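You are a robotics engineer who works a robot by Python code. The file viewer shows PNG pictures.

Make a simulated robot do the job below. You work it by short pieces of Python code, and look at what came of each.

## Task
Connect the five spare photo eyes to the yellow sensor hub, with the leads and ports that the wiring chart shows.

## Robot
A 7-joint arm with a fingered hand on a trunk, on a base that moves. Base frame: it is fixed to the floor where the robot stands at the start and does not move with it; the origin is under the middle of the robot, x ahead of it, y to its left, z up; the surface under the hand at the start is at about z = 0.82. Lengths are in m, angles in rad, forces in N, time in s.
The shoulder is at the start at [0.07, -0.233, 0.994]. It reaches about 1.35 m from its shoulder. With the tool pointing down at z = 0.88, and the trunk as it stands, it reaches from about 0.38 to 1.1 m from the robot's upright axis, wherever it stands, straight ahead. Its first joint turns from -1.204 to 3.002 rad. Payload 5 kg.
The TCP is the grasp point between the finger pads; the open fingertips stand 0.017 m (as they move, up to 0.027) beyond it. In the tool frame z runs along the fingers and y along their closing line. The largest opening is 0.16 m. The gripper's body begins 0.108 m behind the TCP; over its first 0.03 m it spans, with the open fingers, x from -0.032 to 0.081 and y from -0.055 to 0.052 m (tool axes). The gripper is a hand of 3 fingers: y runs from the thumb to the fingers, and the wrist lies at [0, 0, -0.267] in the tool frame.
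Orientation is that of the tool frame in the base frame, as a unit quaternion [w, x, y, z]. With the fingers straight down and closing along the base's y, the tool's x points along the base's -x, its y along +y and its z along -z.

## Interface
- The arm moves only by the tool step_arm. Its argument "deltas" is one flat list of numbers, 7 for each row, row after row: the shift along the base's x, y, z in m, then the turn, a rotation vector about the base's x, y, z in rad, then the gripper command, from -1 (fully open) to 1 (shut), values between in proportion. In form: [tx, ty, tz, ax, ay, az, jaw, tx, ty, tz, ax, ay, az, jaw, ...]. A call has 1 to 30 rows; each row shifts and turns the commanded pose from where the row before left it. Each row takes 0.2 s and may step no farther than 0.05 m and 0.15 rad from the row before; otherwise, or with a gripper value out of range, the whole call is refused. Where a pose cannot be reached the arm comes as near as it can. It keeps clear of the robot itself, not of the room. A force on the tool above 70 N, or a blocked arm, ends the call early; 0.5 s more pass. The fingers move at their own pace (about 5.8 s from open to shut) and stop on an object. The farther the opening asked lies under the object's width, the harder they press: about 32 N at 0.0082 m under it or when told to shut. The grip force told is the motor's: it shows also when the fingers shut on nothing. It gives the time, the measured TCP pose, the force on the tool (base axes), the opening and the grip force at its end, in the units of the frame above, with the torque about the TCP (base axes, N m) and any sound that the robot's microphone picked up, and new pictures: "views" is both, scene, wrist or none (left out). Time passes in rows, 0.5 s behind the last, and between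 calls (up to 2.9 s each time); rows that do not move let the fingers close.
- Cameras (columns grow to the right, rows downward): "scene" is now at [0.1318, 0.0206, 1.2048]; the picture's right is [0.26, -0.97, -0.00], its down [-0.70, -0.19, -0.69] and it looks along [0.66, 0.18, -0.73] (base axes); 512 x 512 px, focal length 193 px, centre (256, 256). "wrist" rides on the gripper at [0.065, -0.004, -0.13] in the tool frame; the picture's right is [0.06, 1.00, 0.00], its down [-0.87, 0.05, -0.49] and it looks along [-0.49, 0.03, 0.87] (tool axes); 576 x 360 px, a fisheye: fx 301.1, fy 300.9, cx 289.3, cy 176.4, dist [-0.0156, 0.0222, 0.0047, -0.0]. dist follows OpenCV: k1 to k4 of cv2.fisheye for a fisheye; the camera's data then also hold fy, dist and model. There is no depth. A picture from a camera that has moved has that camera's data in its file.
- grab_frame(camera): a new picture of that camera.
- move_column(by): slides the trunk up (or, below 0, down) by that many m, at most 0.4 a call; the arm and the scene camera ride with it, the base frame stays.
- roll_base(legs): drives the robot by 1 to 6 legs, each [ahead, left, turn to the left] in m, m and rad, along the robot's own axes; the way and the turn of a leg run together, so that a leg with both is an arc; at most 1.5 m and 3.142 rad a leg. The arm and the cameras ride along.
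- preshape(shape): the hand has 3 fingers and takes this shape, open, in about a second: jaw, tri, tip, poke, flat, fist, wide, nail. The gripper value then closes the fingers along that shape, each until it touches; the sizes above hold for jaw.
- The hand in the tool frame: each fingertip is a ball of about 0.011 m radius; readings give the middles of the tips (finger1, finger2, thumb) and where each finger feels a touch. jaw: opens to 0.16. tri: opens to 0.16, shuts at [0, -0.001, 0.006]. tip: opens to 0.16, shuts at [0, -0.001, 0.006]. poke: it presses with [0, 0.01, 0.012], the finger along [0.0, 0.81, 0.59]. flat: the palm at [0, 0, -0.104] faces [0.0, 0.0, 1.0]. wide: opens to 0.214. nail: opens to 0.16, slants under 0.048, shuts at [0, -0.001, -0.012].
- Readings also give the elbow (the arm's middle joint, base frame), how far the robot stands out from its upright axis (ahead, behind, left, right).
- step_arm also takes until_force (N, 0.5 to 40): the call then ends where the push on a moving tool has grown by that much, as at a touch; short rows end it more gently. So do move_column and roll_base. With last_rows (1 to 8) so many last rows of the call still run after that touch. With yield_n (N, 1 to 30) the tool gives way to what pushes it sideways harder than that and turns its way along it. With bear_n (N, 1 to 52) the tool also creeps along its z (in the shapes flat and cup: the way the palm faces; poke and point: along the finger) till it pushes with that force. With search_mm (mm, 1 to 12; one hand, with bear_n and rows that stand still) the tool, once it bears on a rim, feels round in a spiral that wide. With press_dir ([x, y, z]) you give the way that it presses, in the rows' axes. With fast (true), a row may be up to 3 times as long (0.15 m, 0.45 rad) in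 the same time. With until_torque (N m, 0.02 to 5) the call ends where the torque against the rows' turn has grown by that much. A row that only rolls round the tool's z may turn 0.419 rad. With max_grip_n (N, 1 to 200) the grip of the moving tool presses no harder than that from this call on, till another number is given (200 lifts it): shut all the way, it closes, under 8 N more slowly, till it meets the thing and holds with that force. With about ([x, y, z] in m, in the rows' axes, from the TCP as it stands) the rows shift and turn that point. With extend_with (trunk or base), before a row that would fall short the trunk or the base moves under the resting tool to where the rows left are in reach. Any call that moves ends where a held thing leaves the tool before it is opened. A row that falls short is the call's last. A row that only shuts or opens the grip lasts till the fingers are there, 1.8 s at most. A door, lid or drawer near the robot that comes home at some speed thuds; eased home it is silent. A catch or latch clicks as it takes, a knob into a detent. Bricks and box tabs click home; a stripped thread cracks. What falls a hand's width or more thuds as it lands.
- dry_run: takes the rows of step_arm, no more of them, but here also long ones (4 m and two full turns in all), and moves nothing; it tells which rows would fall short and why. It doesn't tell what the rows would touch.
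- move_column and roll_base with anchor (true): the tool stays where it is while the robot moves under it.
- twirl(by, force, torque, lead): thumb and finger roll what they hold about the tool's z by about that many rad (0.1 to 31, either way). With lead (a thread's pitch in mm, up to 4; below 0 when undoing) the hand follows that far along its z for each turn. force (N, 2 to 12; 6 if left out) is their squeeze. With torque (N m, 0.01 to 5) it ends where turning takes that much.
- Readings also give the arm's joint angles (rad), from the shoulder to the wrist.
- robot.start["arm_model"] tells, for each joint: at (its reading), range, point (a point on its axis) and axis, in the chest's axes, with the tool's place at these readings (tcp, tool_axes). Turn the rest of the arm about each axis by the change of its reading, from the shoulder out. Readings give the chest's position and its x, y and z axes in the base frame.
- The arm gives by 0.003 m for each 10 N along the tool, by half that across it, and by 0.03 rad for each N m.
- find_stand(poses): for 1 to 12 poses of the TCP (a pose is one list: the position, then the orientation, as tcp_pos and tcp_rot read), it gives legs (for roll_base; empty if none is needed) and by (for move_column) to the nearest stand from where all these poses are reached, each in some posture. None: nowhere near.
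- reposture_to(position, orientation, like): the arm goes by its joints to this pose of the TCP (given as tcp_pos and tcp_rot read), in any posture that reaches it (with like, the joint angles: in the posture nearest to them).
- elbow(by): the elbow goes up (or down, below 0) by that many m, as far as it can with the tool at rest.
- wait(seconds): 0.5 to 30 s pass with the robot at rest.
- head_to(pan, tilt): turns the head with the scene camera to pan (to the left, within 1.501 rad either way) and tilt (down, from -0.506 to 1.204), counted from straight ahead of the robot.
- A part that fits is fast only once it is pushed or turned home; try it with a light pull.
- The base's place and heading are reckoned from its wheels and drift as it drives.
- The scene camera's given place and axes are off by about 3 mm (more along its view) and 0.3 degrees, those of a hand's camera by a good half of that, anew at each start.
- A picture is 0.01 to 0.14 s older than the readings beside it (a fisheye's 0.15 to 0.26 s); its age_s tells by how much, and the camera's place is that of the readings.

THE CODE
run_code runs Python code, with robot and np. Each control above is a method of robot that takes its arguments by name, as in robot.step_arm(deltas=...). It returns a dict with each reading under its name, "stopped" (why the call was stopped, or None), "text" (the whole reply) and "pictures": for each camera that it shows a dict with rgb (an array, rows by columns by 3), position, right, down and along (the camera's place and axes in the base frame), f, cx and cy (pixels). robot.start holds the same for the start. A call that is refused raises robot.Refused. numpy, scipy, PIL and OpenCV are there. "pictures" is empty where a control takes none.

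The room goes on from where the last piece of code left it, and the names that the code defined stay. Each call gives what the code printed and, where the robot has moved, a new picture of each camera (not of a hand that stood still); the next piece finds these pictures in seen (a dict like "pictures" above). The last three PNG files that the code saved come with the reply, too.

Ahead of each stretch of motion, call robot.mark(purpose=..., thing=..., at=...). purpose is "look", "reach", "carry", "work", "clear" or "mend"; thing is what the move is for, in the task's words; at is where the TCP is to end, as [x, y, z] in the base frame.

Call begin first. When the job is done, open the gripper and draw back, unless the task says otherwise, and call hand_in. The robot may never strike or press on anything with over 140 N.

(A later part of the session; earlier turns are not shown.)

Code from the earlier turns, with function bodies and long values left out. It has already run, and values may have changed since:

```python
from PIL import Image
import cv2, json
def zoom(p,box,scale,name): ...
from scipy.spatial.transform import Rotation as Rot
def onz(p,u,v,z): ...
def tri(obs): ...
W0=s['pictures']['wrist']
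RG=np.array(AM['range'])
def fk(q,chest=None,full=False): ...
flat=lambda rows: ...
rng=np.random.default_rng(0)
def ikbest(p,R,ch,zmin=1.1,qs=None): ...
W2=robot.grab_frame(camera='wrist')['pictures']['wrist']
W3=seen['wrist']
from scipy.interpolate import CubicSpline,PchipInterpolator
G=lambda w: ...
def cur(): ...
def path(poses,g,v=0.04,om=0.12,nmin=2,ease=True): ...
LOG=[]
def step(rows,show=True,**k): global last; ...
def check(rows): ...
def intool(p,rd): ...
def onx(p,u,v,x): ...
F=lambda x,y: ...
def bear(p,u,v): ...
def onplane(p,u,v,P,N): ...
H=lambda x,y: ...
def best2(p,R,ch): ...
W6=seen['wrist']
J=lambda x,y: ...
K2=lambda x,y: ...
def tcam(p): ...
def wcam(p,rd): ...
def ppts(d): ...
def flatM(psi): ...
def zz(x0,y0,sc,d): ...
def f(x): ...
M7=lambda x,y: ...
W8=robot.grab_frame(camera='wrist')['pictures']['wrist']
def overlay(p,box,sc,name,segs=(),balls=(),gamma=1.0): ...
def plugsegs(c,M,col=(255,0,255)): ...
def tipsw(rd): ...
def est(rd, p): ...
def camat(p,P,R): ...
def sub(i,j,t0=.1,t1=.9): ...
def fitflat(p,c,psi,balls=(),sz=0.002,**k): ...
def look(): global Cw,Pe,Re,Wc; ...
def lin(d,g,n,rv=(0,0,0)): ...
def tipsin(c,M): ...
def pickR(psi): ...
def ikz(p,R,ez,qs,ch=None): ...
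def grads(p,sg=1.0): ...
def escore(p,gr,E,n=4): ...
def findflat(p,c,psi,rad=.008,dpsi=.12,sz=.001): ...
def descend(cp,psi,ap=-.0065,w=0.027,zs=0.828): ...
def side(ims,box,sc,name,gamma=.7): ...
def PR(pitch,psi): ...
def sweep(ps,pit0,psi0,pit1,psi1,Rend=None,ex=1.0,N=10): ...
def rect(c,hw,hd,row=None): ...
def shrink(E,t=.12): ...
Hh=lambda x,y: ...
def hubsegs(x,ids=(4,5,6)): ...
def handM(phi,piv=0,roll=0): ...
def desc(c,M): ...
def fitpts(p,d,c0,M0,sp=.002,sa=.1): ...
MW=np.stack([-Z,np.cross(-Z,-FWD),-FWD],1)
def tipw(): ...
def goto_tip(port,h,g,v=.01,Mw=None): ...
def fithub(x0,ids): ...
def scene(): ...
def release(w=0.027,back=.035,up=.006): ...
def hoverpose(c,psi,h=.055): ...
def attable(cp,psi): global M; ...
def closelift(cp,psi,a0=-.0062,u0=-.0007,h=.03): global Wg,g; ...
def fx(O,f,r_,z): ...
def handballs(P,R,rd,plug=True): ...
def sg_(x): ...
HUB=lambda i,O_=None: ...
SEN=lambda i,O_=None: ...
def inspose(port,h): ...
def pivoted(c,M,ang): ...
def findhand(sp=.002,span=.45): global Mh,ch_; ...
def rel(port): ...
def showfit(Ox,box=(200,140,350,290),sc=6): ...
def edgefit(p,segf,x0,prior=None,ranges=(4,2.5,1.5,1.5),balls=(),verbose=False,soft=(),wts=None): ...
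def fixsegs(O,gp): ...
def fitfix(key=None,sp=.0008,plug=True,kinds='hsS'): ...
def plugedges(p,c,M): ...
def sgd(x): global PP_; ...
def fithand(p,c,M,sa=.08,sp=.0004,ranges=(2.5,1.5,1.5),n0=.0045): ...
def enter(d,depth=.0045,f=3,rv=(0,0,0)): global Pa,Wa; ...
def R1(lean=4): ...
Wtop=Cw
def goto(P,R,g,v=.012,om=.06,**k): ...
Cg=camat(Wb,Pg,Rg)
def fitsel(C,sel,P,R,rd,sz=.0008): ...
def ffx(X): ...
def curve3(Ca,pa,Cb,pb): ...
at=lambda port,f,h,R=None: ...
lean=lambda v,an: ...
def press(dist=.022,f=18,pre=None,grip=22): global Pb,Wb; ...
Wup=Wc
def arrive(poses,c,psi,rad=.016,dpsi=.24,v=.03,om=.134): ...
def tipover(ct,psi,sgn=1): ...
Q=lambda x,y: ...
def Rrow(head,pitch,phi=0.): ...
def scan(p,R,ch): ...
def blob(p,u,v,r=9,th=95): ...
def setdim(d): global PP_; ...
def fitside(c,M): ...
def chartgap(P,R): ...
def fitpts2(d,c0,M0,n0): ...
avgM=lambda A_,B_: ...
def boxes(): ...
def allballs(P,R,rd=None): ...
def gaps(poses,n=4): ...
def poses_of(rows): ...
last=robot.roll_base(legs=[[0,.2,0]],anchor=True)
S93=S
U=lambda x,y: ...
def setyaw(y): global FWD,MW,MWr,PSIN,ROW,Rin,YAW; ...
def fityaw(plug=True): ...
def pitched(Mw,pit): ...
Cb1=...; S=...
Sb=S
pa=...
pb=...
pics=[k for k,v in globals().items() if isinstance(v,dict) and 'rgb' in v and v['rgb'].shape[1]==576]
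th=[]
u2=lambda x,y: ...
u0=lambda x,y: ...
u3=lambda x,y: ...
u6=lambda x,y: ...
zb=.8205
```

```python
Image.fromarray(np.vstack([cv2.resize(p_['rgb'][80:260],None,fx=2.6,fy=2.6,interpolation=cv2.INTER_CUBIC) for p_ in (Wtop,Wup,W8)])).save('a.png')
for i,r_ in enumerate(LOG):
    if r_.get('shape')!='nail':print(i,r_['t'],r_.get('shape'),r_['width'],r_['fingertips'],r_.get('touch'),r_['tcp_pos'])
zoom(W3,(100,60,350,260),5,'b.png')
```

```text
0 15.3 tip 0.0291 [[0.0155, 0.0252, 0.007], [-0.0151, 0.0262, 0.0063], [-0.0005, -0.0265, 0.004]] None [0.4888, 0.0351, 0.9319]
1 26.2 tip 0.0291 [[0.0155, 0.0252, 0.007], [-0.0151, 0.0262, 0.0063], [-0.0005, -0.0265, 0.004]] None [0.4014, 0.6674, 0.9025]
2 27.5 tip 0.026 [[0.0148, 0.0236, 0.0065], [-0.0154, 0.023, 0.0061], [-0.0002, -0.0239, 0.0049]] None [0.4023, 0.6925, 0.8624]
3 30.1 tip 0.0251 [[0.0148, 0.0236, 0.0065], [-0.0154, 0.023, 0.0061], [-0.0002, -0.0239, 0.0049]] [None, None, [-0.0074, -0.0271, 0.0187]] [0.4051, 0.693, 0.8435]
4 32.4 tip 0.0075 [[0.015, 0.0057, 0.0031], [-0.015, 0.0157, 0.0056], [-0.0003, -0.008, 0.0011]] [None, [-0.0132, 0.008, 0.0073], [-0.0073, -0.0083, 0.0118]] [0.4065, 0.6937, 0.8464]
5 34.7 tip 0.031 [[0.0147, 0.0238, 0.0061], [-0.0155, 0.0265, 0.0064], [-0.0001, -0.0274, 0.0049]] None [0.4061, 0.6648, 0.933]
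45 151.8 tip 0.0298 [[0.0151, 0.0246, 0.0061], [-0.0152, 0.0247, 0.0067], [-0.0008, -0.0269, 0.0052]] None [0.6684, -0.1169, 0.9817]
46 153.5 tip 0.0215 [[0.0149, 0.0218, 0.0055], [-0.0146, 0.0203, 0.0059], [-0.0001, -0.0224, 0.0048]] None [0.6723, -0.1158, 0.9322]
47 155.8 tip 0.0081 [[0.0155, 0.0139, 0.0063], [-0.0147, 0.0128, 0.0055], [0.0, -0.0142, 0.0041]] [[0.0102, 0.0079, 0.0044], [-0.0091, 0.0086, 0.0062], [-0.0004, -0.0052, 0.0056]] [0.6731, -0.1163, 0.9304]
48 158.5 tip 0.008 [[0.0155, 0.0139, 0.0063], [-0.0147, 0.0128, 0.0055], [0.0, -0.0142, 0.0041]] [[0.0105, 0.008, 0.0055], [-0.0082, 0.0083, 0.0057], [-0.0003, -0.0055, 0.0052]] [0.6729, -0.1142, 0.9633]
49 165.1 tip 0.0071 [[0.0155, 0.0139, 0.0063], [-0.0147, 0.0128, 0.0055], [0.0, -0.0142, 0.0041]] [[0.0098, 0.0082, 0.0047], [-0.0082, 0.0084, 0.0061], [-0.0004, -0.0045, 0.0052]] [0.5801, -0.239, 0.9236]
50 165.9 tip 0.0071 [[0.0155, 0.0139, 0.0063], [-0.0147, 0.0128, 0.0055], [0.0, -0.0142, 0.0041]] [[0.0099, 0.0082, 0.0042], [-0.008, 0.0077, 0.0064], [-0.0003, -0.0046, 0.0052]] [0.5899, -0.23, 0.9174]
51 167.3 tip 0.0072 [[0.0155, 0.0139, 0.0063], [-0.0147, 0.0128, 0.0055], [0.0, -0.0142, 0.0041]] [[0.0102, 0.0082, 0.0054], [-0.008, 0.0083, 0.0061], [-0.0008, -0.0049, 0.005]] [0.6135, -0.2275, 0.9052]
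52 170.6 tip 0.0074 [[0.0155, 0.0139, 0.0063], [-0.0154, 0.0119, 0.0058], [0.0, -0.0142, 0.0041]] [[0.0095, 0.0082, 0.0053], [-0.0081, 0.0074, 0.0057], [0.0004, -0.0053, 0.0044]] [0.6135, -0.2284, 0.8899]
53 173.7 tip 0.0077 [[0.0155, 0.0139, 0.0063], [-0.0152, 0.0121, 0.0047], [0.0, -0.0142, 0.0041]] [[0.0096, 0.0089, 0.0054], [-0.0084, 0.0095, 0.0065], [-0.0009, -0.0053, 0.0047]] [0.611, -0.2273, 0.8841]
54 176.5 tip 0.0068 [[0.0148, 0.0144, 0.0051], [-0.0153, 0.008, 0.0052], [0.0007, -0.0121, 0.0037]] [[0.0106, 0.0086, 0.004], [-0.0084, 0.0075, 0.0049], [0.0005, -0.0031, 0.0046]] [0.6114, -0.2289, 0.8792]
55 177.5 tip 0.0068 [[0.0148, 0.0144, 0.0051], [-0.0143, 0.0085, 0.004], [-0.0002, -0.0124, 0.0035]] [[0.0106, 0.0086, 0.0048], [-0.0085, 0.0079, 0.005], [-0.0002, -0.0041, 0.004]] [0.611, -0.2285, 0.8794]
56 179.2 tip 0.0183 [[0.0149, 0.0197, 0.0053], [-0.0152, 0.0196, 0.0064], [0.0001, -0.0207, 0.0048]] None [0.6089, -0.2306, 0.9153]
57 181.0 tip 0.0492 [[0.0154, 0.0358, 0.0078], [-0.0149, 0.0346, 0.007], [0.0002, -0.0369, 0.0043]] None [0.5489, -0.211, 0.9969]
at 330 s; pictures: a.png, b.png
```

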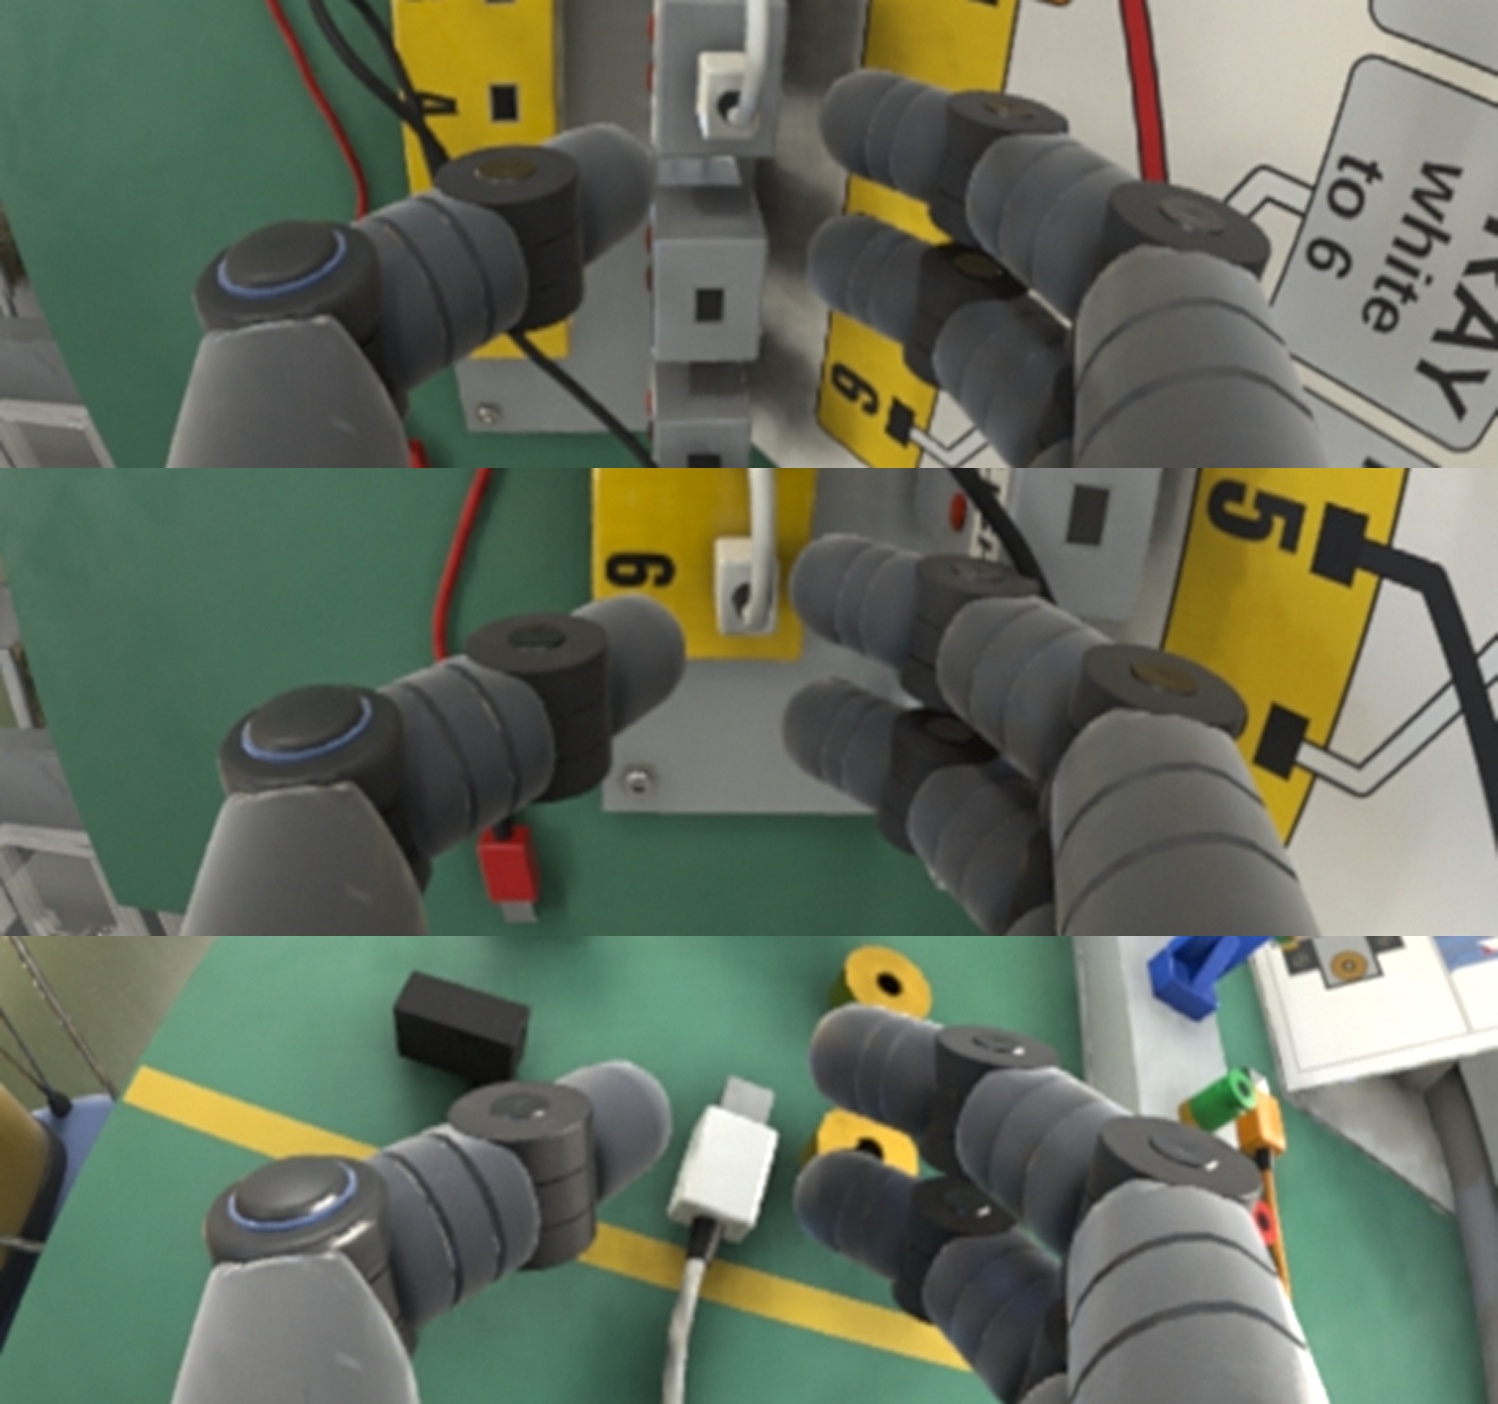

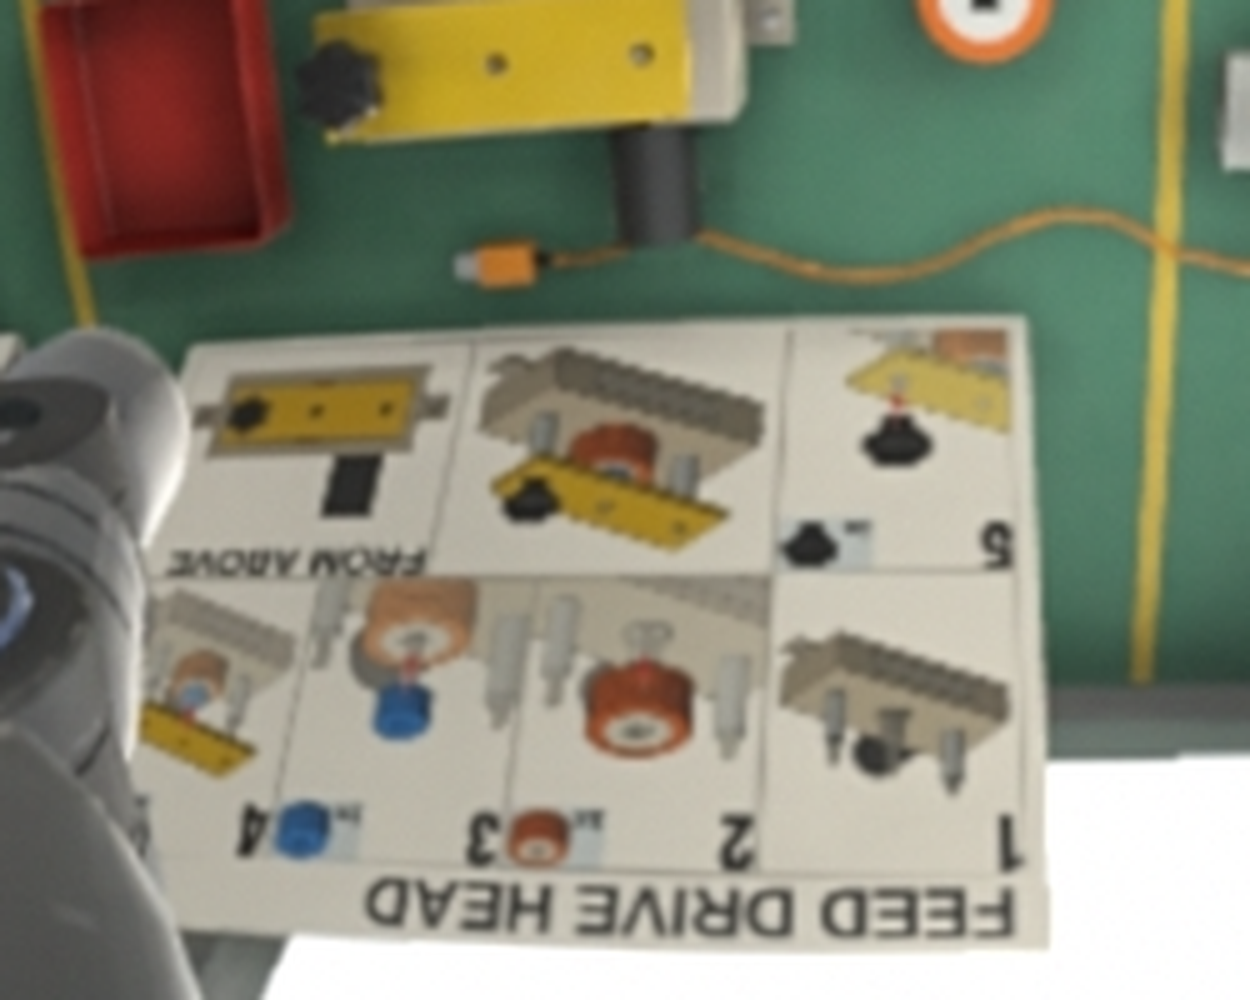

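```python
T_=tcam(Cb1);h2=lambda x,y:(x/2-.5,y/2-.5)
print(last['fingertips'],last['width'])
for nm,uv,x in(('thumb dip',(355,293),.0125),('thumb dip L',(303,302),.0125),('thumb dip R',(410,292),.0125),('thumb pip',(181,368),.016),('thumb pip L',(116,400),.0135),('f1 dip',(790,255),.0265),('f1 dip R',(836,266),.0265),('f1 pip',(968,337),.0275),('f1 pip R',(1022,360),.0275),('f2 dip',(760,378),-.0035)):
    print(nm,onx(T_,*h2(*uv),x))
zoom(W0,(100,90,480,360),3,'a.png');zoom(W2,(60,160,340,360),4,'b.png')
```

```text
[[0.0145, 0.0196, -0.0121], [-0.015, 0.02, -0.0123], [0.0004, -0.0214, -0.0126]] 0.0181
thumb dip [ 0.0125 -0.0467 -0.0177]
thumb dip L [ 0.0125 -0.057  -0.0231]
thumb dip R [ 0.0125 -0.0346 -0.0162]
thumb pip [ 0.016  -0.0658 -0.0574]
thumb pip L [ 0.0135 -0.0764 -0.0651]
f1 dip [ 0.0265  0.0448 -0.0171]
f1 dip R [ 0.0265  0.0541 -0.021 ]
f1 pip [ 0.0275  0.0677 -0.0525]
f1 pip R [ 0.0275  0.0756 -0.0596]
f2 dip [-0.0035  0.0441 -0.0174]
at 330 s; pictures: a.png, b.png
```

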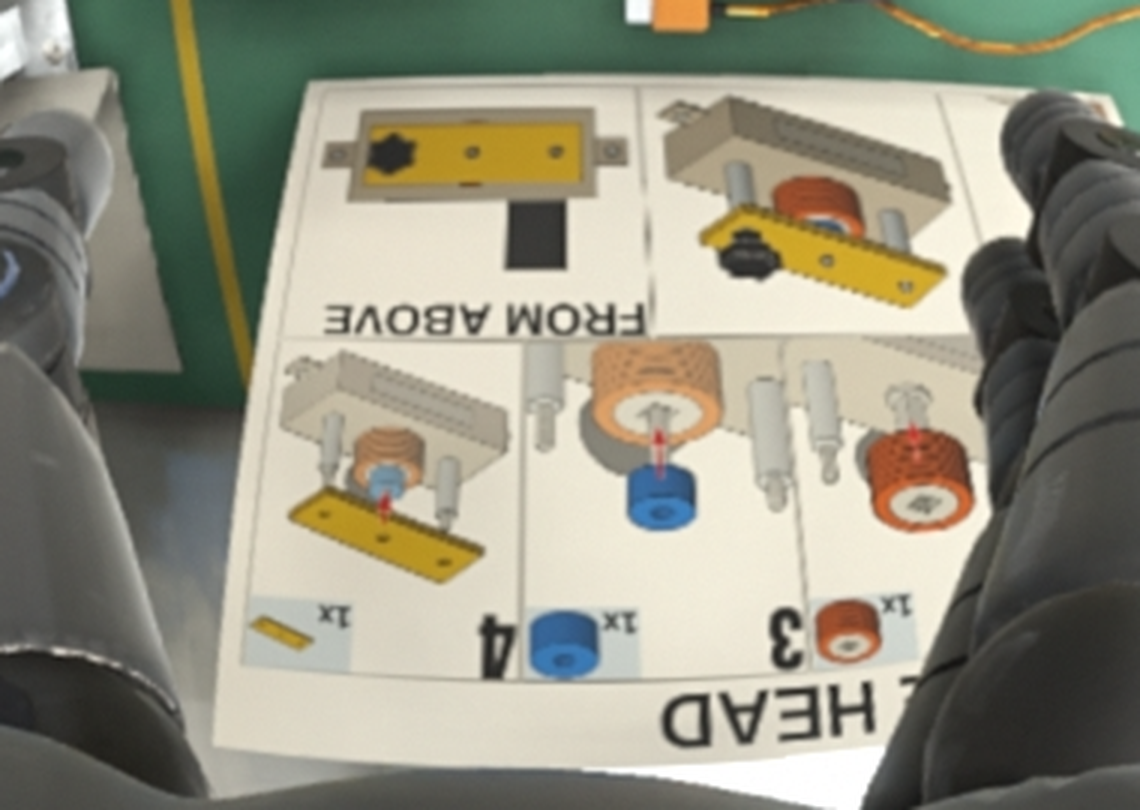

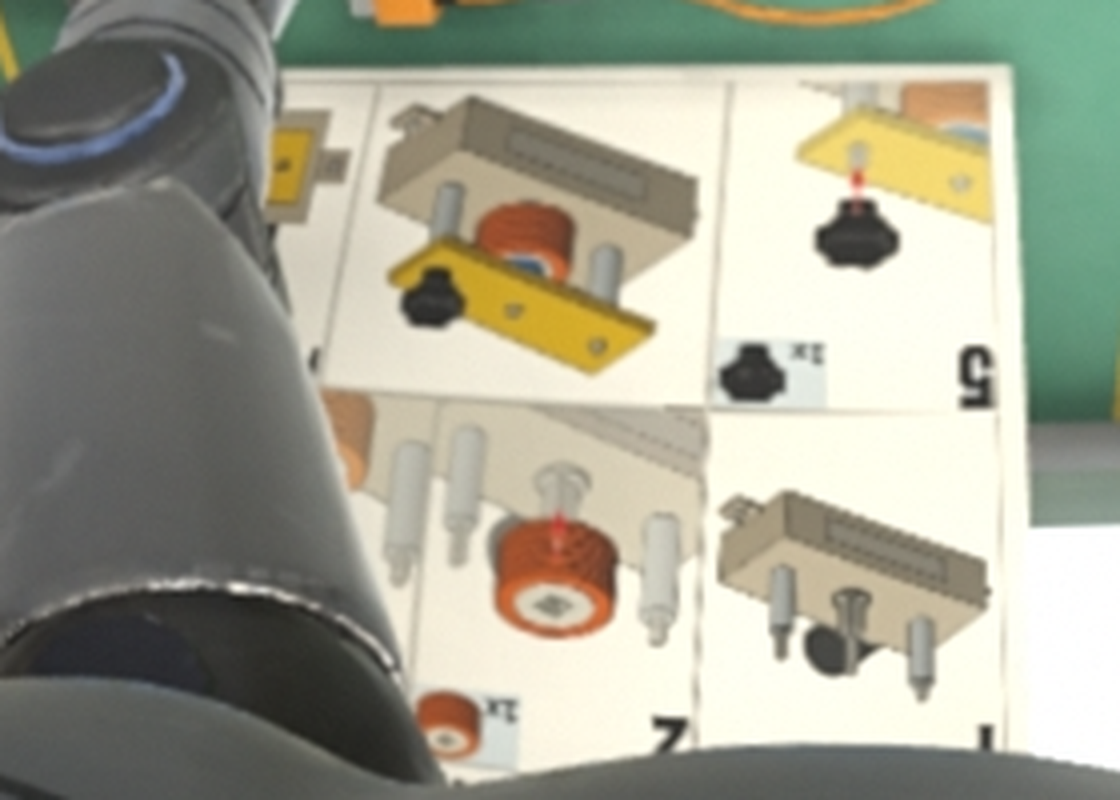

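```python
a0=lambda x,y:(100+x/3-.5,90+y/3-.5);a2=lambda x,y:(60+x/4-.5,160+y/4-.5);a3=lambda x,y:(100+x/5-.5,60+y/5-.5)
PTS=[]
for o in ([(W0,*a0(391,153)),(W3,*a3(248,413))],[(W0,*a0(748,258)),(W2,*a2(433,298)),(W3,*a3(529,499))],[(W0,*a0(928,497)),(W2,*a2(553,604)),(W3,*a3(636,731))],[(W2,*a2(856,238)),(W3,*a3(897,443))],[(W0,*a0(638,89)),(W2,*a2(378,85)),(W3,*a3(475,343))],[(W0,*a0(662,512)),(W3,*a3(401,721))],[(W0,*a0(733,96)),(W2,*a2(470,96)),(W3,*a3(563,347))],[(W2,*a2(1011,65)),(W3,*a3(1026,315))]):
    X,e=tri(o);PTS.append(X);print(X,e)
PTS=np.array(PTS);co=np.linalg.lstsq(np.c_[np.ones(len(PTS)),PTS[:,1]-.38,PTS[:,2]-.8205],PTS[:,0],rcond=None)[0];print(co)
```

```text
[0.7076 0.2506 0.8627] [0.0007, 0.0007]
[0.7232 0.4071 0.9126] [0.002, 0.0001, 0.002]
[0.7714 0.4705 1.0087] [0.0007, 0.0006, 0.0004]
[0.6939 0.5661 0.8943] [0.0005, 0.0005]
[0.6799 0.3619 0.8339] [0.0014, 0.0011, 0.0009]
[0.7796 0.3699 1.0051] [0.0015, 0.0015]
[0.6785 0.4064 0.8393] [0.001, 0.0011, 0.0013]
[0.6528 0.6212 0.8344] [0.0003, 0.0003]
[ 0.67   -0.1042  0.5898]
at 330 s; pictures: none, as the robot has not moved
```

```python
c=onz(S93,150+262/4-.5,170+502/4-.5,.831);print(c,onz(S93,150+556/4-.5,170+381/4-.5,.831))
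c=np.array([.615,.806,.827]);psi=1.65
tgt,R=hoverpose(c,psi,.085)
ps=[([.61,.25,1.04],Rrow(np.radians(-65),.5)),([.61,.55,1.02],Rrow(np.radians(-60),1.05)),(tgt+[.012,0,0],R)]
rows=path(ps,G(.027),v=.04,om=.12);print(len(rows),check(rows+lin([0,0,-.08],G(.027),1)));gaps(poses_of(rows))
ch0=np.array(last['chest position'])
Rh=MW@handM(np.radians(13),-.08).T
sol=[]
for k in range(30):
    sd=rng.uniform(RG[:,0]+.2,RG[:,1]-.2);q,e,m,el=ikbest(HUB(3)+[0,0,.025],Rh,ch0,zmin=1.05,qs=sd)
    if e<.004:sol.append(tuple(q.round(1))+(round(m,2),)+tuple(el.round(1)))
for s_ in set(sol):print(np.array(s_))
```

```text
[0.616 0.818 0.831] [0.6435 0.3906 0.831 ]
would fall short: row 9, 10, 11, 12, 13, 14, 15, 16, 17, 18, 19, 20, 21, 22 (row 9: joint 6, 7 at its end (1 is at the shoulder); short by 0.045 m and 0.087 rad; another posture of the arm reaches the last pose; with extend_with the robot looks for a place from which the rows are in reach)
21 False
[('chart', (0.0366, 0, 31)), ('drive', (0.0445, 0, 40)), ('sen0', (0.0685, 0, 12)), ('bench', (0.0831, 20, 0))]
[ 1.1   0.7   2.    0.8   0.9  -1.6  -1.4   0.37  0.3   0.3   1.1 ]
[ 0.8   1.2  -2.    0.6   1.2   0.2  -2.7   0.28  0.1   0.2   1.2 ]
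[-0.    1.    0.3   0.9  -0.5   0.7   2.1   0.84 -0.    0.2   1.1 ]
at 330 s; pictures: scene, wrist
```

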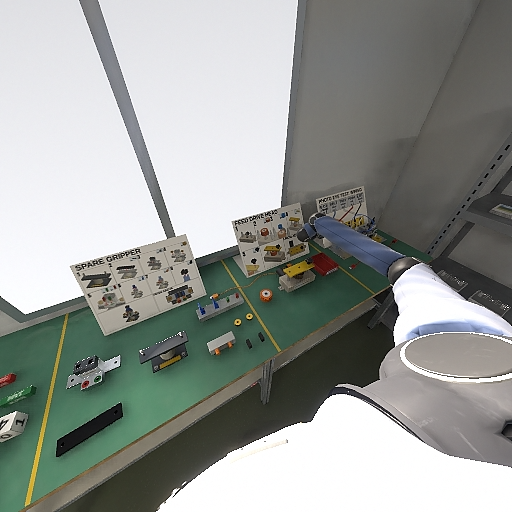

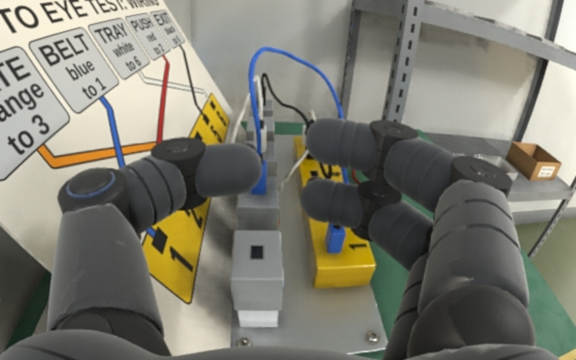

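```python
qn=np.array(last['joint angles'])
tH=tgt+[.012,0,0]
qt,e,m,el=ikbest(tH,R,ch0,zmin=1.15,qs=np.array([1.8,.3,-1.5,2.,-1,.5,-1.5]));print(qt,e,m,el)
for t in np.linspace(0,1,6):
    p_,R_,pts=fk(qn+(qt-qn)*t,None,True);print(p_,R_[:,2],R_[:,0],pts[3])
def jpath(qt,pos,N=8):
    qn=np.array(last['joint angles']);pos=np.array([cur()[0]]+list(pos),float);Pq=PchipInterpolator(np.linspace(0,1,len(pos)),pos)
    return [(Pq(t),fk(qn+(qt-qn)*t)[1]) for t in np.linspace(0,1,N+1)[1:]]
ps=jpath(qt,[[.64,.3,1.04],[.64,.58,1.02],tH]);ps[-1]=(tH,R)
rows=path(ps,G(.027),v=.04,om=.12);print(len(rows),check(rows+lin([0,0,-.08],G(.027),1)));gaps(poses_of(rows))
```

```text
[ 1.8449  0.4967 -2.1607  1.8066 -1.08    0.1301 -0.6677] 0.00014469665639455905 0.3860784094936758 [0.4496 0.4563 1.4585]
[0.6497 0.0528 0.993 ] [ 0.0036 -0.9976 -0.0694] [-0.0071 -0.0695  0.9976] [0.1961 0.2449 1.104 ]
[0.8006 0.2539 0.9386] [ 0.3906 -0.8314 -0.3951] [-0.1373 -0.477   0.8682] [0.276  0.2843 1.1298]
[0.8732 0.4884 0.9187] [ 0.6175 -0.4768 -0.6256] [ 0.0041 -0.7933  0.6088] [0.3484 0.3264 1.1822]
[0.8485 0.6883 0.9093] [ 0.5877 -0.1261 -0.7993] [ 0.2514 -0.9104  0.3286] [0.4054 0.3698 1.2582]
[0.7523 0.7953 0.899 ] [ 0.3433  0.0471 -0.9381] [ 0.4026 -0.9096  0.1017] [0.4407 0.4134 1.3525]
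[0.6298 0.7929 0.905 ] [ 0.0001  0.0002 -1.    ] [ 0.3671 -0.9301 -0.0001] [0.4496 0.4563 1.4585]
would fall short: row 11, 12, 13, 14, 15, 16, 17, 18, 19, 20, 21, 22, 23 (row 11: joint 5, 7 at its end (1 is at the shoulder); short by 0.011 m and 0.035 rad; another posture of the arm reaches the last pose; with extend_with the robot looks for a place from which the rows are in reach)
22 False
[('chart', (0.0348, 0, 31)), ('drive', (0.0444, 0, 40)), ('sen0', (0.066, 0, 12)), ('bench', (0.0831, 21, 0))]
at 330 s; pictures: scene, wrist
```

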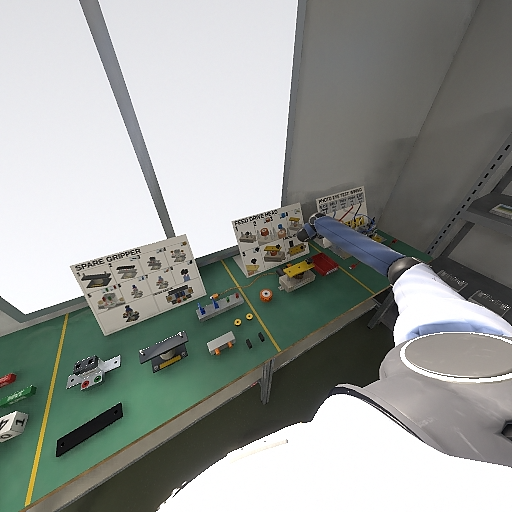

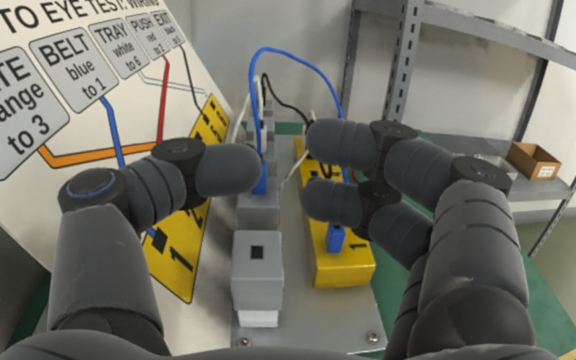

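```python
import io,contextlib
def quiet(f,*a,**k):
    with contextlib.redirect_stdout(io.StringIO()):return f(*a,**k)
good=[]
for h1,p1 in ((-65,.5),(-50,.8),(-80,.9),(-75,1.2)):
    for ps2,l2 in ((1.6,.5),(1.0,.4),(1.6,.1),(1.0,.1)):
        ps=[([.63,.22,1.03],Rrow(np.radians(h1),p1)),([.63,.55,1.02],lean([1,-.3,0],l2)@pickR(ps2)),(tH,R)]
        rows=path(ps,G(.027),v=.04,om=.12);o=robot.dry_run(deltas=flat(rows+lin([0,0,-.08],G(.027),1)))['text'].split('\n')[0]
        print(h1,p1,ps2,l2,len(rows),o[:150])
```

```text
-65 0.5 1.6 0.5 22 would fall short: row 10, 11, 12, 13, 14, 15, 16, 17, 18, 19, 20, 21, 22, 23 (row 10: joint 6, 7 at its end (1 is at the shoulder); short by 0.032 m a
-65 0.5 1.0 0.4 23 would fall short: row 10, 11, 12, 13, 14, 15, 16, 17, 18, 19, 20, 21, 22, 23, 24 (row 10: joint 6, 7 at its end (1 is at the shoulder); short by 0.012
-65 0.5 1.6 0.1 22 would fall short: row 9, 10, 11, 12, 13, 14, 15, 16, 17, 18, 19, 20, 21, 22, 23 (row 9: joint 6, 7 at its end (1 is at the shoulder); short by 0.042 m
-65 0.5 1.0 0.1 24 would fall short: row 9, 10, 11, 12, 13, 14, 15, 16, 17, 18, 19, 20, 21, 22, 23, 24, 25 (row 9: joint 6, 7 at its end (1 is at the shoulder); short by
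-50 0.8 1.6 0.5 25 would fall short: row 9, 10, 11, 12, 13, 14, 15, 16, 17, 18, 19, 20, 21, 22, 23, 24, 25, 26 (row 9: joint 5, 7 at its end (1 is at the shoulder); shor
-50 0.8 1.0 0.4 26 would fall short: row 9, 10, 11, 12, 13, 14, 15, 16, 17, 18, 19, 20, 21, 22, 23, 24, 25, 26, 27 (row 9: joint 5, 7 at its end (1 is at the shoulder); 
-50 0.8 1.6 0.1 25 would fall short: row 9, 10, 11, 12, 13, 14, 15, 16, 17, 18, 19, 20, 21, 22, 23, 24, 25, 26 (row 9: joint 5, 7 at its end (1 is at the shoulder); shor
-50 0.8 1.0 0.1 26 would fall short: row 9, 10, 11, 12, 13, 14, 15, 16, 17, 18, 19, 20, 21, 22, 23, 24, 25, 26, 27 (row 9: joint 5, 7 at its end (1 is at the shoulder); 
-80 0.9 1.6 0.5 24 would fall short: row 8, 9, 10, 11, 12, 13, 14, 15, 16, 17, 18, 19, 20, 21, 22, 23, 24, 25 (row 8: joint 6, 7 at its end (1 is at the shoulder); short
-80 0.9 1.0 0.4 24 would fall short: row 8, 9, 10, 11, 12, 13, 14, 15, 16, 17, 18, 19, 20, 21, 22, 23, 24, 25 (row 8: joint 6, 7 at its end (1 is at the shoulder); short
-80 0.9 1.6 0.1 24 would fall short: row 8, 9, 10, 11, 12, 13, 14, 15, 16, 17, 18, 19, 20, 21, 22, 23, 24, 25 (row 8: joint 6, 7 at its end (1 is at the shoulder); short
-80 0.9 1.0 0.1 24 would fall short: row 8, 9, 10, 11, 12, 13, 14, 15, 16, 17, 18, 19, 20, 21, 22, 23, 24, 25 (row 8: joint 6, 7 at its end (1 is at the shoulder); short
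-75 1.2 1.6 0.5 27 would fall short: row 8, 9, 10, 11, 12, 13, 14, 15, 16, 17, 18, 19, 20, 21, 22, 23, 24, 25, 26, 27, 28 (row 8: joint 6, 7 at its end (1 is at the shou
-75 1.2 1.0 0.4 27 would fall short: row 8, 9, 10, 11, 12, 13, 14, 15, 16, 17, 18, 19, 20, 21, 22, 23, 24, 25, 26, 27, 28 (row 8: joint 6, 7 at its end (1 is at the shou
-75 1.2 1.6 0.1 27 would fall short: row 8, 9, 10, 11, 12, 13, 14, 15, 16, 17, 18, 19, 20, 21, 22, 23, 24, 25, 26, 27, 28 (row 8: joint 6, 7 at its end (1 is at the shou
-75 1.2 1.0 0.1 27 would fall short: row 8, 9, 10, 11, 12, 13, 14, 15, 16, 17, 18, 19, 20, 21, 22, 23, 24, 25, 26, 27, 28 (row 8: joint 6, 7 at its end (1 is at the shou
at 330 s; pictures: scene, wrist
```

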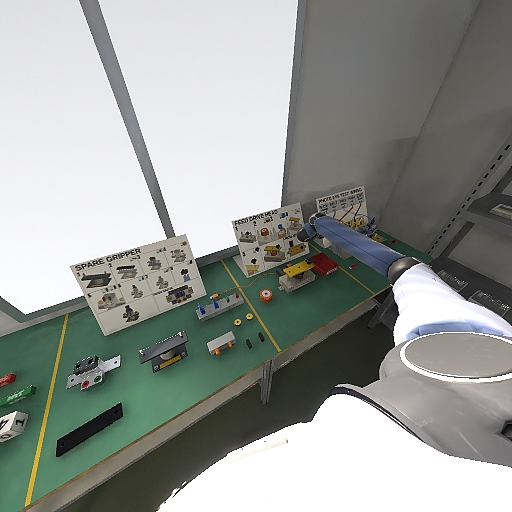

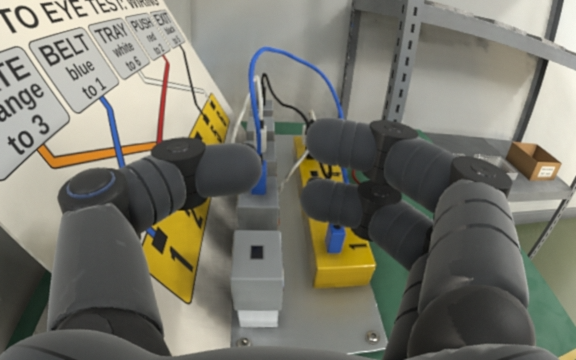

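```python
for nm,P_,R_ in (('now',)+cur(),('w1',[.62,.12,1.01],Rrow(np.radians(-65),.5)),('w2',[.63,.2,1.02],Rrow(np.radians(-55),.6))):
    q=qn.copy();print(nm)
    for ez in (1.11,1.16,1.22,1.28,1.34,1.40,1.46):
        o=ikz(np.array(P_),R_,ez,q);q=o[0];print('  ',ez,q.round(2),o[1:2])
```

```text
now
   1.11 [ 0.73  0.98 -0.72  1.32 -1.17 -1.97 -1.91] (np.float64(9.682020394935623e-14),)
   1.16 [ 0.83  1.09 -1.03  1.41 -0.64 -1.87 -2.28] (np.float64(9.724812511417443e-14),)
   1.22 [ 1.11  1.15 -1.59  1.44  0.24 -1.85 -2.89] (np.float64(8.872150183538097e-12),)
   1.28 [ 1.44  0.99 -2.29  1.3   1.28 -2.01 -3.6 ] (np.float64(3.448067168097414e-05),)
   1.34 [ 1.44  0.99 -2.29  1.3   1.28 -2.01 -3.6 ] (np.float64(0.00027348045950238817),)
   1.4 [ 1.44  0.99 -2.29  1.3   1.28 -2.01 -3.6 ] (np.float64(0.0005124573728994193),)
   1.46 [ 1.44  0.99 -2.29  1.3   1.28 -2.01 -3.6 ] (np.float64(0.0007514120783815647),)
w1
   1.11 [ 0.3   0.97  0.01  1.78 -1.36 -1.56 -2.27] (np.float64(0.0010537509309595885),)
   1.16 [ 0.31  0.97 -0.    1.77 -1.42 -1.56 -2.21] (np.float64(0.0021005423684610602),)
   1.22 [ 0.33  0.97 -0.02  1.77 -1.47 -1.56 -2.16] (np.float64(0.0036464814364084628),)
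   1.28 [ 0.33  0.98 -0.03  1.76 -1.47 -1.55 -2.15] (np.float64(0.005040160174394246),)
   1.34 [ 0.33  0.99 -0.04  1.76 -1.47 -1.55 -2.14] (np.float64(0.006544144613764914),)
   1.4 [ 0.34  0.99 -0.05  1.76 -1.47 -1.54 -2.13] (np.float64(0.008193120622127952),)
   1.46 [ 0.34  1.   -0.06  1.76 -1.47 -1.53 -2.11] (np.float64(0.01004711821758533),)
w2
   1.11 [ 0.37  1.01 -0.49  1.9   1.47 -1.66 -4.74] (np.float64(0.0008496450689379579),)
   1.16 [ 0.37  1.01 -0.49  1.9   1.47 -1.66 -4.74] (np.float64(0.0016554513563577385),)
   1.22 [ 0.37  1.02 -0.5   1.9   1.47 -1.66 -4.73] (np.float64(0.0026141450001173822),)
   1.28 [ 0.37  1.02 -0.5   1.9   1.47 -1.66 -4.73] (np.float64(0.003564149967888403),)
   1.34 [ 0.38  1.02 -0.51  1.9   1.47 -1.67 -4.72] (np.float64(0.004505803494229298),)
   1.4 [ 0.38  1.03 -0.51  1.9   1.47 -1.67 -4.72] (np.float64(0.005439416114003038),)
   1.46 [ 0.38  1.03 -0.52  1.9   1.47 -1.67 -4.72] (np.float64(0.006365282015978841),)
at 330 s; pictures: none, as the robot has not moved
```

```python
import time,re
def dr(rows):
    while len(rows)>30:
        rr=[]
        for i in range(0,len(rows),2):
            ch=np.array(rows[i:i+2]);Q=Rot.identity()
            for x in ch:Q=Rot.from_rotvec(x[3:6])*Q
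            rr.append(list(ch[:,:3].sum(0))+list(Q.as_rotvec())+[ch[-1,6]])
        rows=rr
    return robot.dry_run(deltas=flat(rows))['text'].split('\n')[0]
Rz=lambda a:Rot.from_rotvec([0,0,a]).as_matrix()
t0=time.time();good=[];bad=[]
for k in range(70):
    U_=rng.uniform
    par=(U_(.52,.64),U_(.05,.2),U_(.97,1.04),U_(-75,-25),U_(.1,.9),U_(0,.9), U_(.45,.64),U_(.3,.55),U_(1.0,1.03),U_(-50,10),U_(.6,1.3),U_(-.5,1.))
    ps=[(par[:3],Rrow(np.radians(par[3]),par[4])@Rz(par[5])),(par[6:9],Rrow(np.radians(par[9]),par[10])@Rz(par[11])),(tH,R)]
    rows=path(ps,G(.027),v=.04,om=.12);o=dr(rows+lin([0,0,-.08],G(.027),1))
    (good if o.startswith('every') else bad).append((len(rows),np.round(par,2),ps,o))
    if time.time()-t0>100:break
print(k,time.time()-t0,len(good))
for x in sorted(good,key=lambda x:x[0])[:8]:print(x[:2])
for x in bad[:12]:print(x[:2],x[3][x[3].find('('):][:40])
```

```text
69 11.928242206573486 45
(25, array([  0.59,   0.15,   0.99, -56.27,   0.49,   0.12,   0.63,   0.48,   1.  , -24.25,   0.96,   0.41]))
(26, array([  0.53,   0.19,   0.98, -35.12,   0.49,   0.4 ,   0.56,   0.38,   1.01,  -9.71,   0.74,   0.59]))
(27, array([  0.58,   0.17,   1.02, -41.68,   0.62,   0.41,   0.6 ,   0.46,   1.02, -40.46,   0.73,  -0.18]))
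(27, array([  0.57,   0.13,   1.02, -47.83,   0.41,   0.03,   0.51,   0.44,   1.02,   5.81,   0.62,   0.87]))
(28, array([  0.62,   0.15,   0.99, -46.22,   0.72,   0.42,   0.55,   0.52,   1.01, -27.6 ,   1.07,   0.45]))
(28, array([  0.58,   0.12,   1.03, -62.3 ,   0.16,   0.01,   0.58,   0.33,   1.03,  -8.33,   0.9 ,   0.74]))
(29, array([  0.6 ,   0.07,   0.97, -57.67,   0.2 ,   0.27,   0.47,   0.37,   1.01,  -7.05,   0.67,  -0.15]))
(29, array([  0.54,   0.18,   0.98, -31.3 ,   0.61,   0.13,   0.47,   0.34,   1.01, -33.74,   1.16,   0.04]))
(27, array([  0.58,   0.08,   1.04, -70.7 ,   0.38,   0.55,   0.52,   0.49,   1.  , -27.5 ,   0.97,  -0.13])) (row 12: joint 5, 7 at its end (1 is at 
(30, array([  0.59,   0.19,   1.01, -29.75,   0.14,   0.08,   0.55,   0.41,   1.  , -14.23,   1.12,   0.68])) (row 4: joint 3 at its end (1 is at the 
(25, array([  0.53,   0.12,   1.  , -59.07,   0.13,   0.19,   0.63,   0.47,   1.03, -26.28,   1.28,   0.88])) (row 8: the arm can't take that pose fro
(40, array([  0.54,   0.11,   0.98, -53.47,   0.45,   0.87,   0.53,   0.46,   1.02,  -0.01,   1.09,  -0.39])) (row 19: joint 1, 2 at its end (1 is at 
(38, array([  0.58,   0.1 ,   1.  , -48.27,   0.81,   0.5 ,   0.59,   0.32,   1.01,   2.23,   0.75,  -0.44])) (row 6: joint 5, 7 at its end (1 is at t
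(23, array([  0.52,   0.19,   0.99, -70.12,   0.72,   0.14,   0.55,   0.4 ,   1.03, -46.81,   0.78,   0.31])) (row 9: joint 5, 6, 7 at its end (1 is a
(30, array([  0.53,   0.13,   0.98, -52.93,   0.78,   0.85,   0.64,   0.53,   1.01, -23.96,   0.81,   0.37])) (row 8: joint 5, 7 at its end (1 is at t
(29, array([  0.54,   0.1 ,   1.03, -53.9 ,   0.75,   0.83,   0.55,   0.4 ,   1.03, -30.03,   0.64,   0.04])) (row 13: joint 5, 7 at its end (1 is at 
(34, array([  0.53,   0.17,   1.03, -45.34,   0.26,   0.82,   0.62,   0.43,   1.01, -13.28,   1.23,  -0.24])) (row 4: the arm can't take that pose fro
(27, array([  0.59,   0.13,   1.01, -44.59,   0.16,   0.42,   0.6 ,   0.44,   1.02, -28.9 ,   1.25,   0.94])) (row 6: the arm can't take that pose fro
(34, array([  0.59,   0.09,   1.02, -72.35,   0.74,   0.72,   0.46,   0.4 ,   1.02, -38.87,   0.83,  -0.18])) (row 8: joint 5, 7 at its end (1 is at t
(28, array([  0.56,   0.12,   0.99, -55.61,   0.72,   0.34,   0.63,   0.45,   1.01, -49.93,   0.72,   0.37])) (row 19: joint 6, 7 at its end (1 is at
at 330 s; pictures: scene, wrist
```

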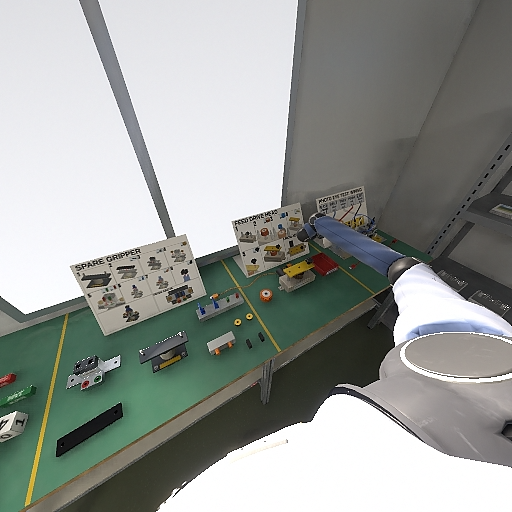

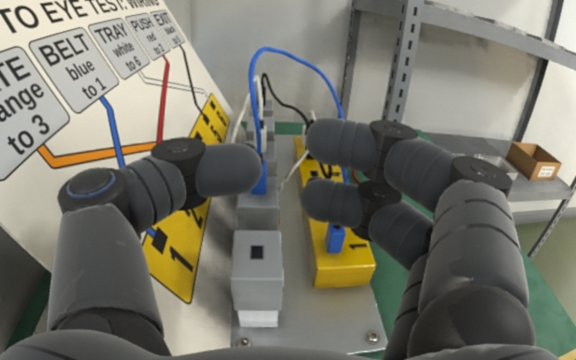

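```python
OFF=np.array([.005,.011,0])
_boxes0=boxes
def boxes():
    Bx=_boxes0();Rf=Rz(.10)
    Bx['drive']=(np.array([.53,.41,.839])+OFF,Rf,np.array([.042,.085,.019]))
    Bx['plate']=(np.array([.53,.407,.89])+OFF,Rf,np.array([.028,.075,.032]))
    Bx['knob']=(np.array([.532,.348,.935])+OFF,Rf,np.array([.02,.02,.018]))
    Bx['motor']=(np.array([.59,.456,.842])+OFF,Rf,np.array([.034,.019,.019]))
    Bx['bar']=(np.array([.54,.80,.8305])+OFF,Rf,np.array([.027,.10,.010]))
    Bx['post']=(np.array([.54,.85,.87])+OFF,Rf,np.array([.014,.043,.04]))
    Bx['gpost']=(np.array([.545,.767,.85])+OFF,Rf,np.array([.007,.007,.017]))
    Bx['wheel']=(np.array([.5075,.592,.835])+OFF,Rf,np.array([.032,.032,.015]))
    Rc=Rf@Rot.from_rotvec([0,np.arctan(.59),0]).as_matrix()
    Bx['chartD']=(np.array([.667,.41,.8205])+OFF+Rc@[.01,0,.17],Rc,np.array([.01,.215,.17]))
    Bx['chartG']=(np.array([.618,1.05,.8205])+OFF+Rc@[.01,0,.17],Rc,np.array([.01,.207,.17]))
    return Bx
c=np.array([.616,.817,.827]);psi=1.62
tgt,R=hoverpose(c,psi,.075);tH=tgt+[.016,0,0]
ps=[([.58,.14,1.01],Rrow(np.radians(-48),.42)@Rz(.25)),([.60,.45,1.03],Rrow(np.radians(-18),.85)@Rz(.5)),(tH,R)]
rows=path(ps,G(.027),v=.04,om=.12);print(len(rows))
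if gaps(poses_of(rows),6)>.005 and check(rows+lin([0,0,-.07],G(.027),1)):
    robot.mark(purpose='reach',thing='left plug of the orange lead',at=[float(tgt[0]),float(tgt[1]),.826])
    step(rows);look();zoom(Wc,(140,20,500,290),3,'a.png')
```

```text
27
[('post', (0.0126, 26, 15)), ('chartG', (0.0198, 26, 31)), ('chart', (0.0369, 0, 31)), ('knob', (0.0437, 2, 40)), ('gpost', (0.0447, 26, 15)), ('bar', (0.0609, 26, 14))]
t: 337.6
tcp_pos: [0.634, 0.8053, 0.8949]
tcp_rot: [0.001, 0.82, -0.573, 0.003]
wrist_force: [-0.4, 0.5, -0.3]
moment: [0.0, 0.01, 0.02]
width: 0.0246
finger_force: 0.1
fingertips: [[0.0154, 0.0249, -0.0119], [-0.0148, 0.0238, -0.0113], [0.0003, -0.0263, -0.0134]]
joint angles: [1.737, 0.525, -2.004, 1.785, -1.206, 0.059, -0.672]
elbow: [0.4503, 0.4516, 1.4112]
joints allow a turn about the tool's z of: [3.665, -2.443]
chest position: [-0.1137, 0.9279, 1.341]
at 338 s; pictures: scene, wrist, a.png
```

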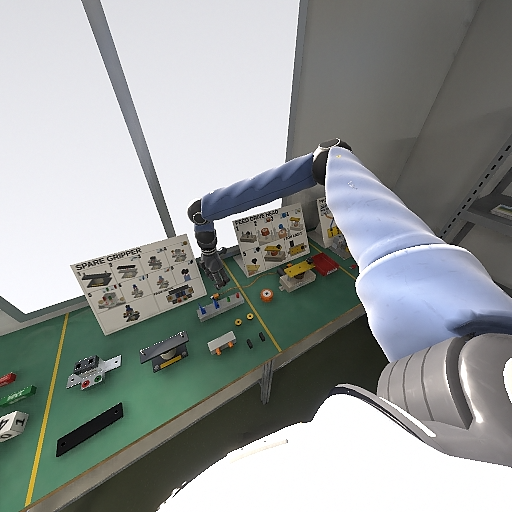

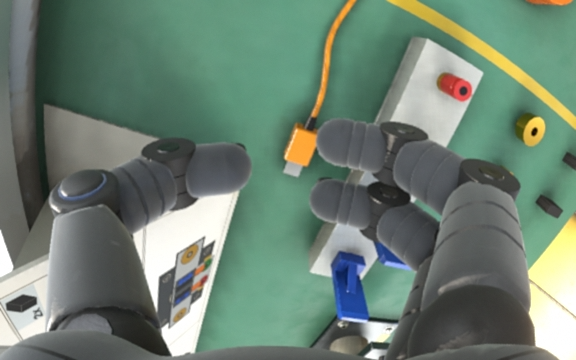

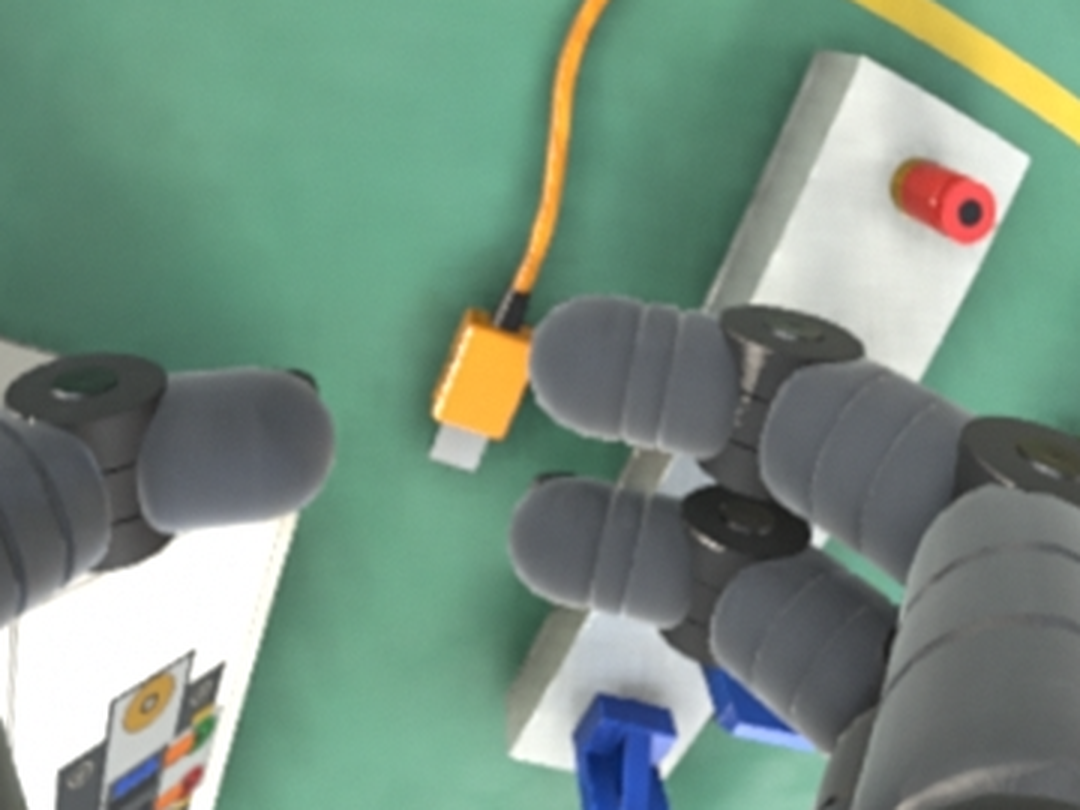

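```python
Co=Cw
U=lambda x,y:(140+x/3-.5,20+y/3-.5)
c=onz(Cw,*U(484,380),.833);c[2]=.8262
cp,psi=findflat(Cw,c,1.62,rad=.005,dpsi=.12);print(cp,psi);M=flatM(psi)
L=lambda X:M.T@(np.array(X)-[cp[0],cp[1],.8205])
bb=[onz(Cw,*U(*q),.8205) for q in((814,53),(706,300),(635,452),(550,615),(510,692))];print('bar foot',np.array([L(b) for b in bb]))
for h in(.016,.02,.024,.028):print(h,np.array([L(onz(Cw,*U(*q),.8205+h)) for q in((862,57),(750,298),(672,458),(588,615),(511,757),(1029,160))])[:,:2].ravel())
print('chart foot',[L(onz(Cw,*U(*q),.8205+.01)) for q in((299,510),(215,805))],'support',[L(onz(Cw,*q,.8205)) for q in((44,105),(158,138))])
overlay(Cw,(240,90,360,210),6,'b.png',plugsegs(cp,M),gamma=.9)
zoom(W3,(330,50,450,140),8,'a.png')
```

```text
n 23 rms 0.52
[0.6145 0.8201 0.8261] 1.59737028184657
bar foot [[-0.1033 -0.0386  0.    ]
 [-0.0369 -0.0423  0.    ]
 [ 0.0076 -0.045   0.    ]
 [ 0.0646 -0.0472  0.    ]
 [ 0.0969 -0.0491  0.    ]]
0.016 [-0.106  -0.043  -0.0447 -0.0452 -0.0009 -0.0477  0.05   -0.05    0.1087 -0.0539 -0.108  -0.0949]
0.02 [-0.1054 -0.0412 -0.0454 -0.0434 -0.0024 -0.0458  0.0474 -0.0481  0.1048 -0.0519 -0.1073 -0.0921]
0.024 [-0.1047 -0.0394 -0.046  -0.0416 -0.004  -0.0439  0.0447 -0.0462  0.101  -0.0499 -0.1066 -0.0892]
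0.028 [-0.1041 -0.0376 -0.0467 -0.0398 -0.0056 -0.0421  0.0421 -0.0443  0.0971 -0.0479 -0.1059 -0.0864]
chart foot [array([0.0512, 0.0315, 0.01  ]), array([0.1783, 0.0251, 0.01  ])] support [array([0.0458, 0.2269, 0.    ]), array([0.0379, 0.1062, 0.    ])]
at 338 s; pictures: b.png, a.png
```

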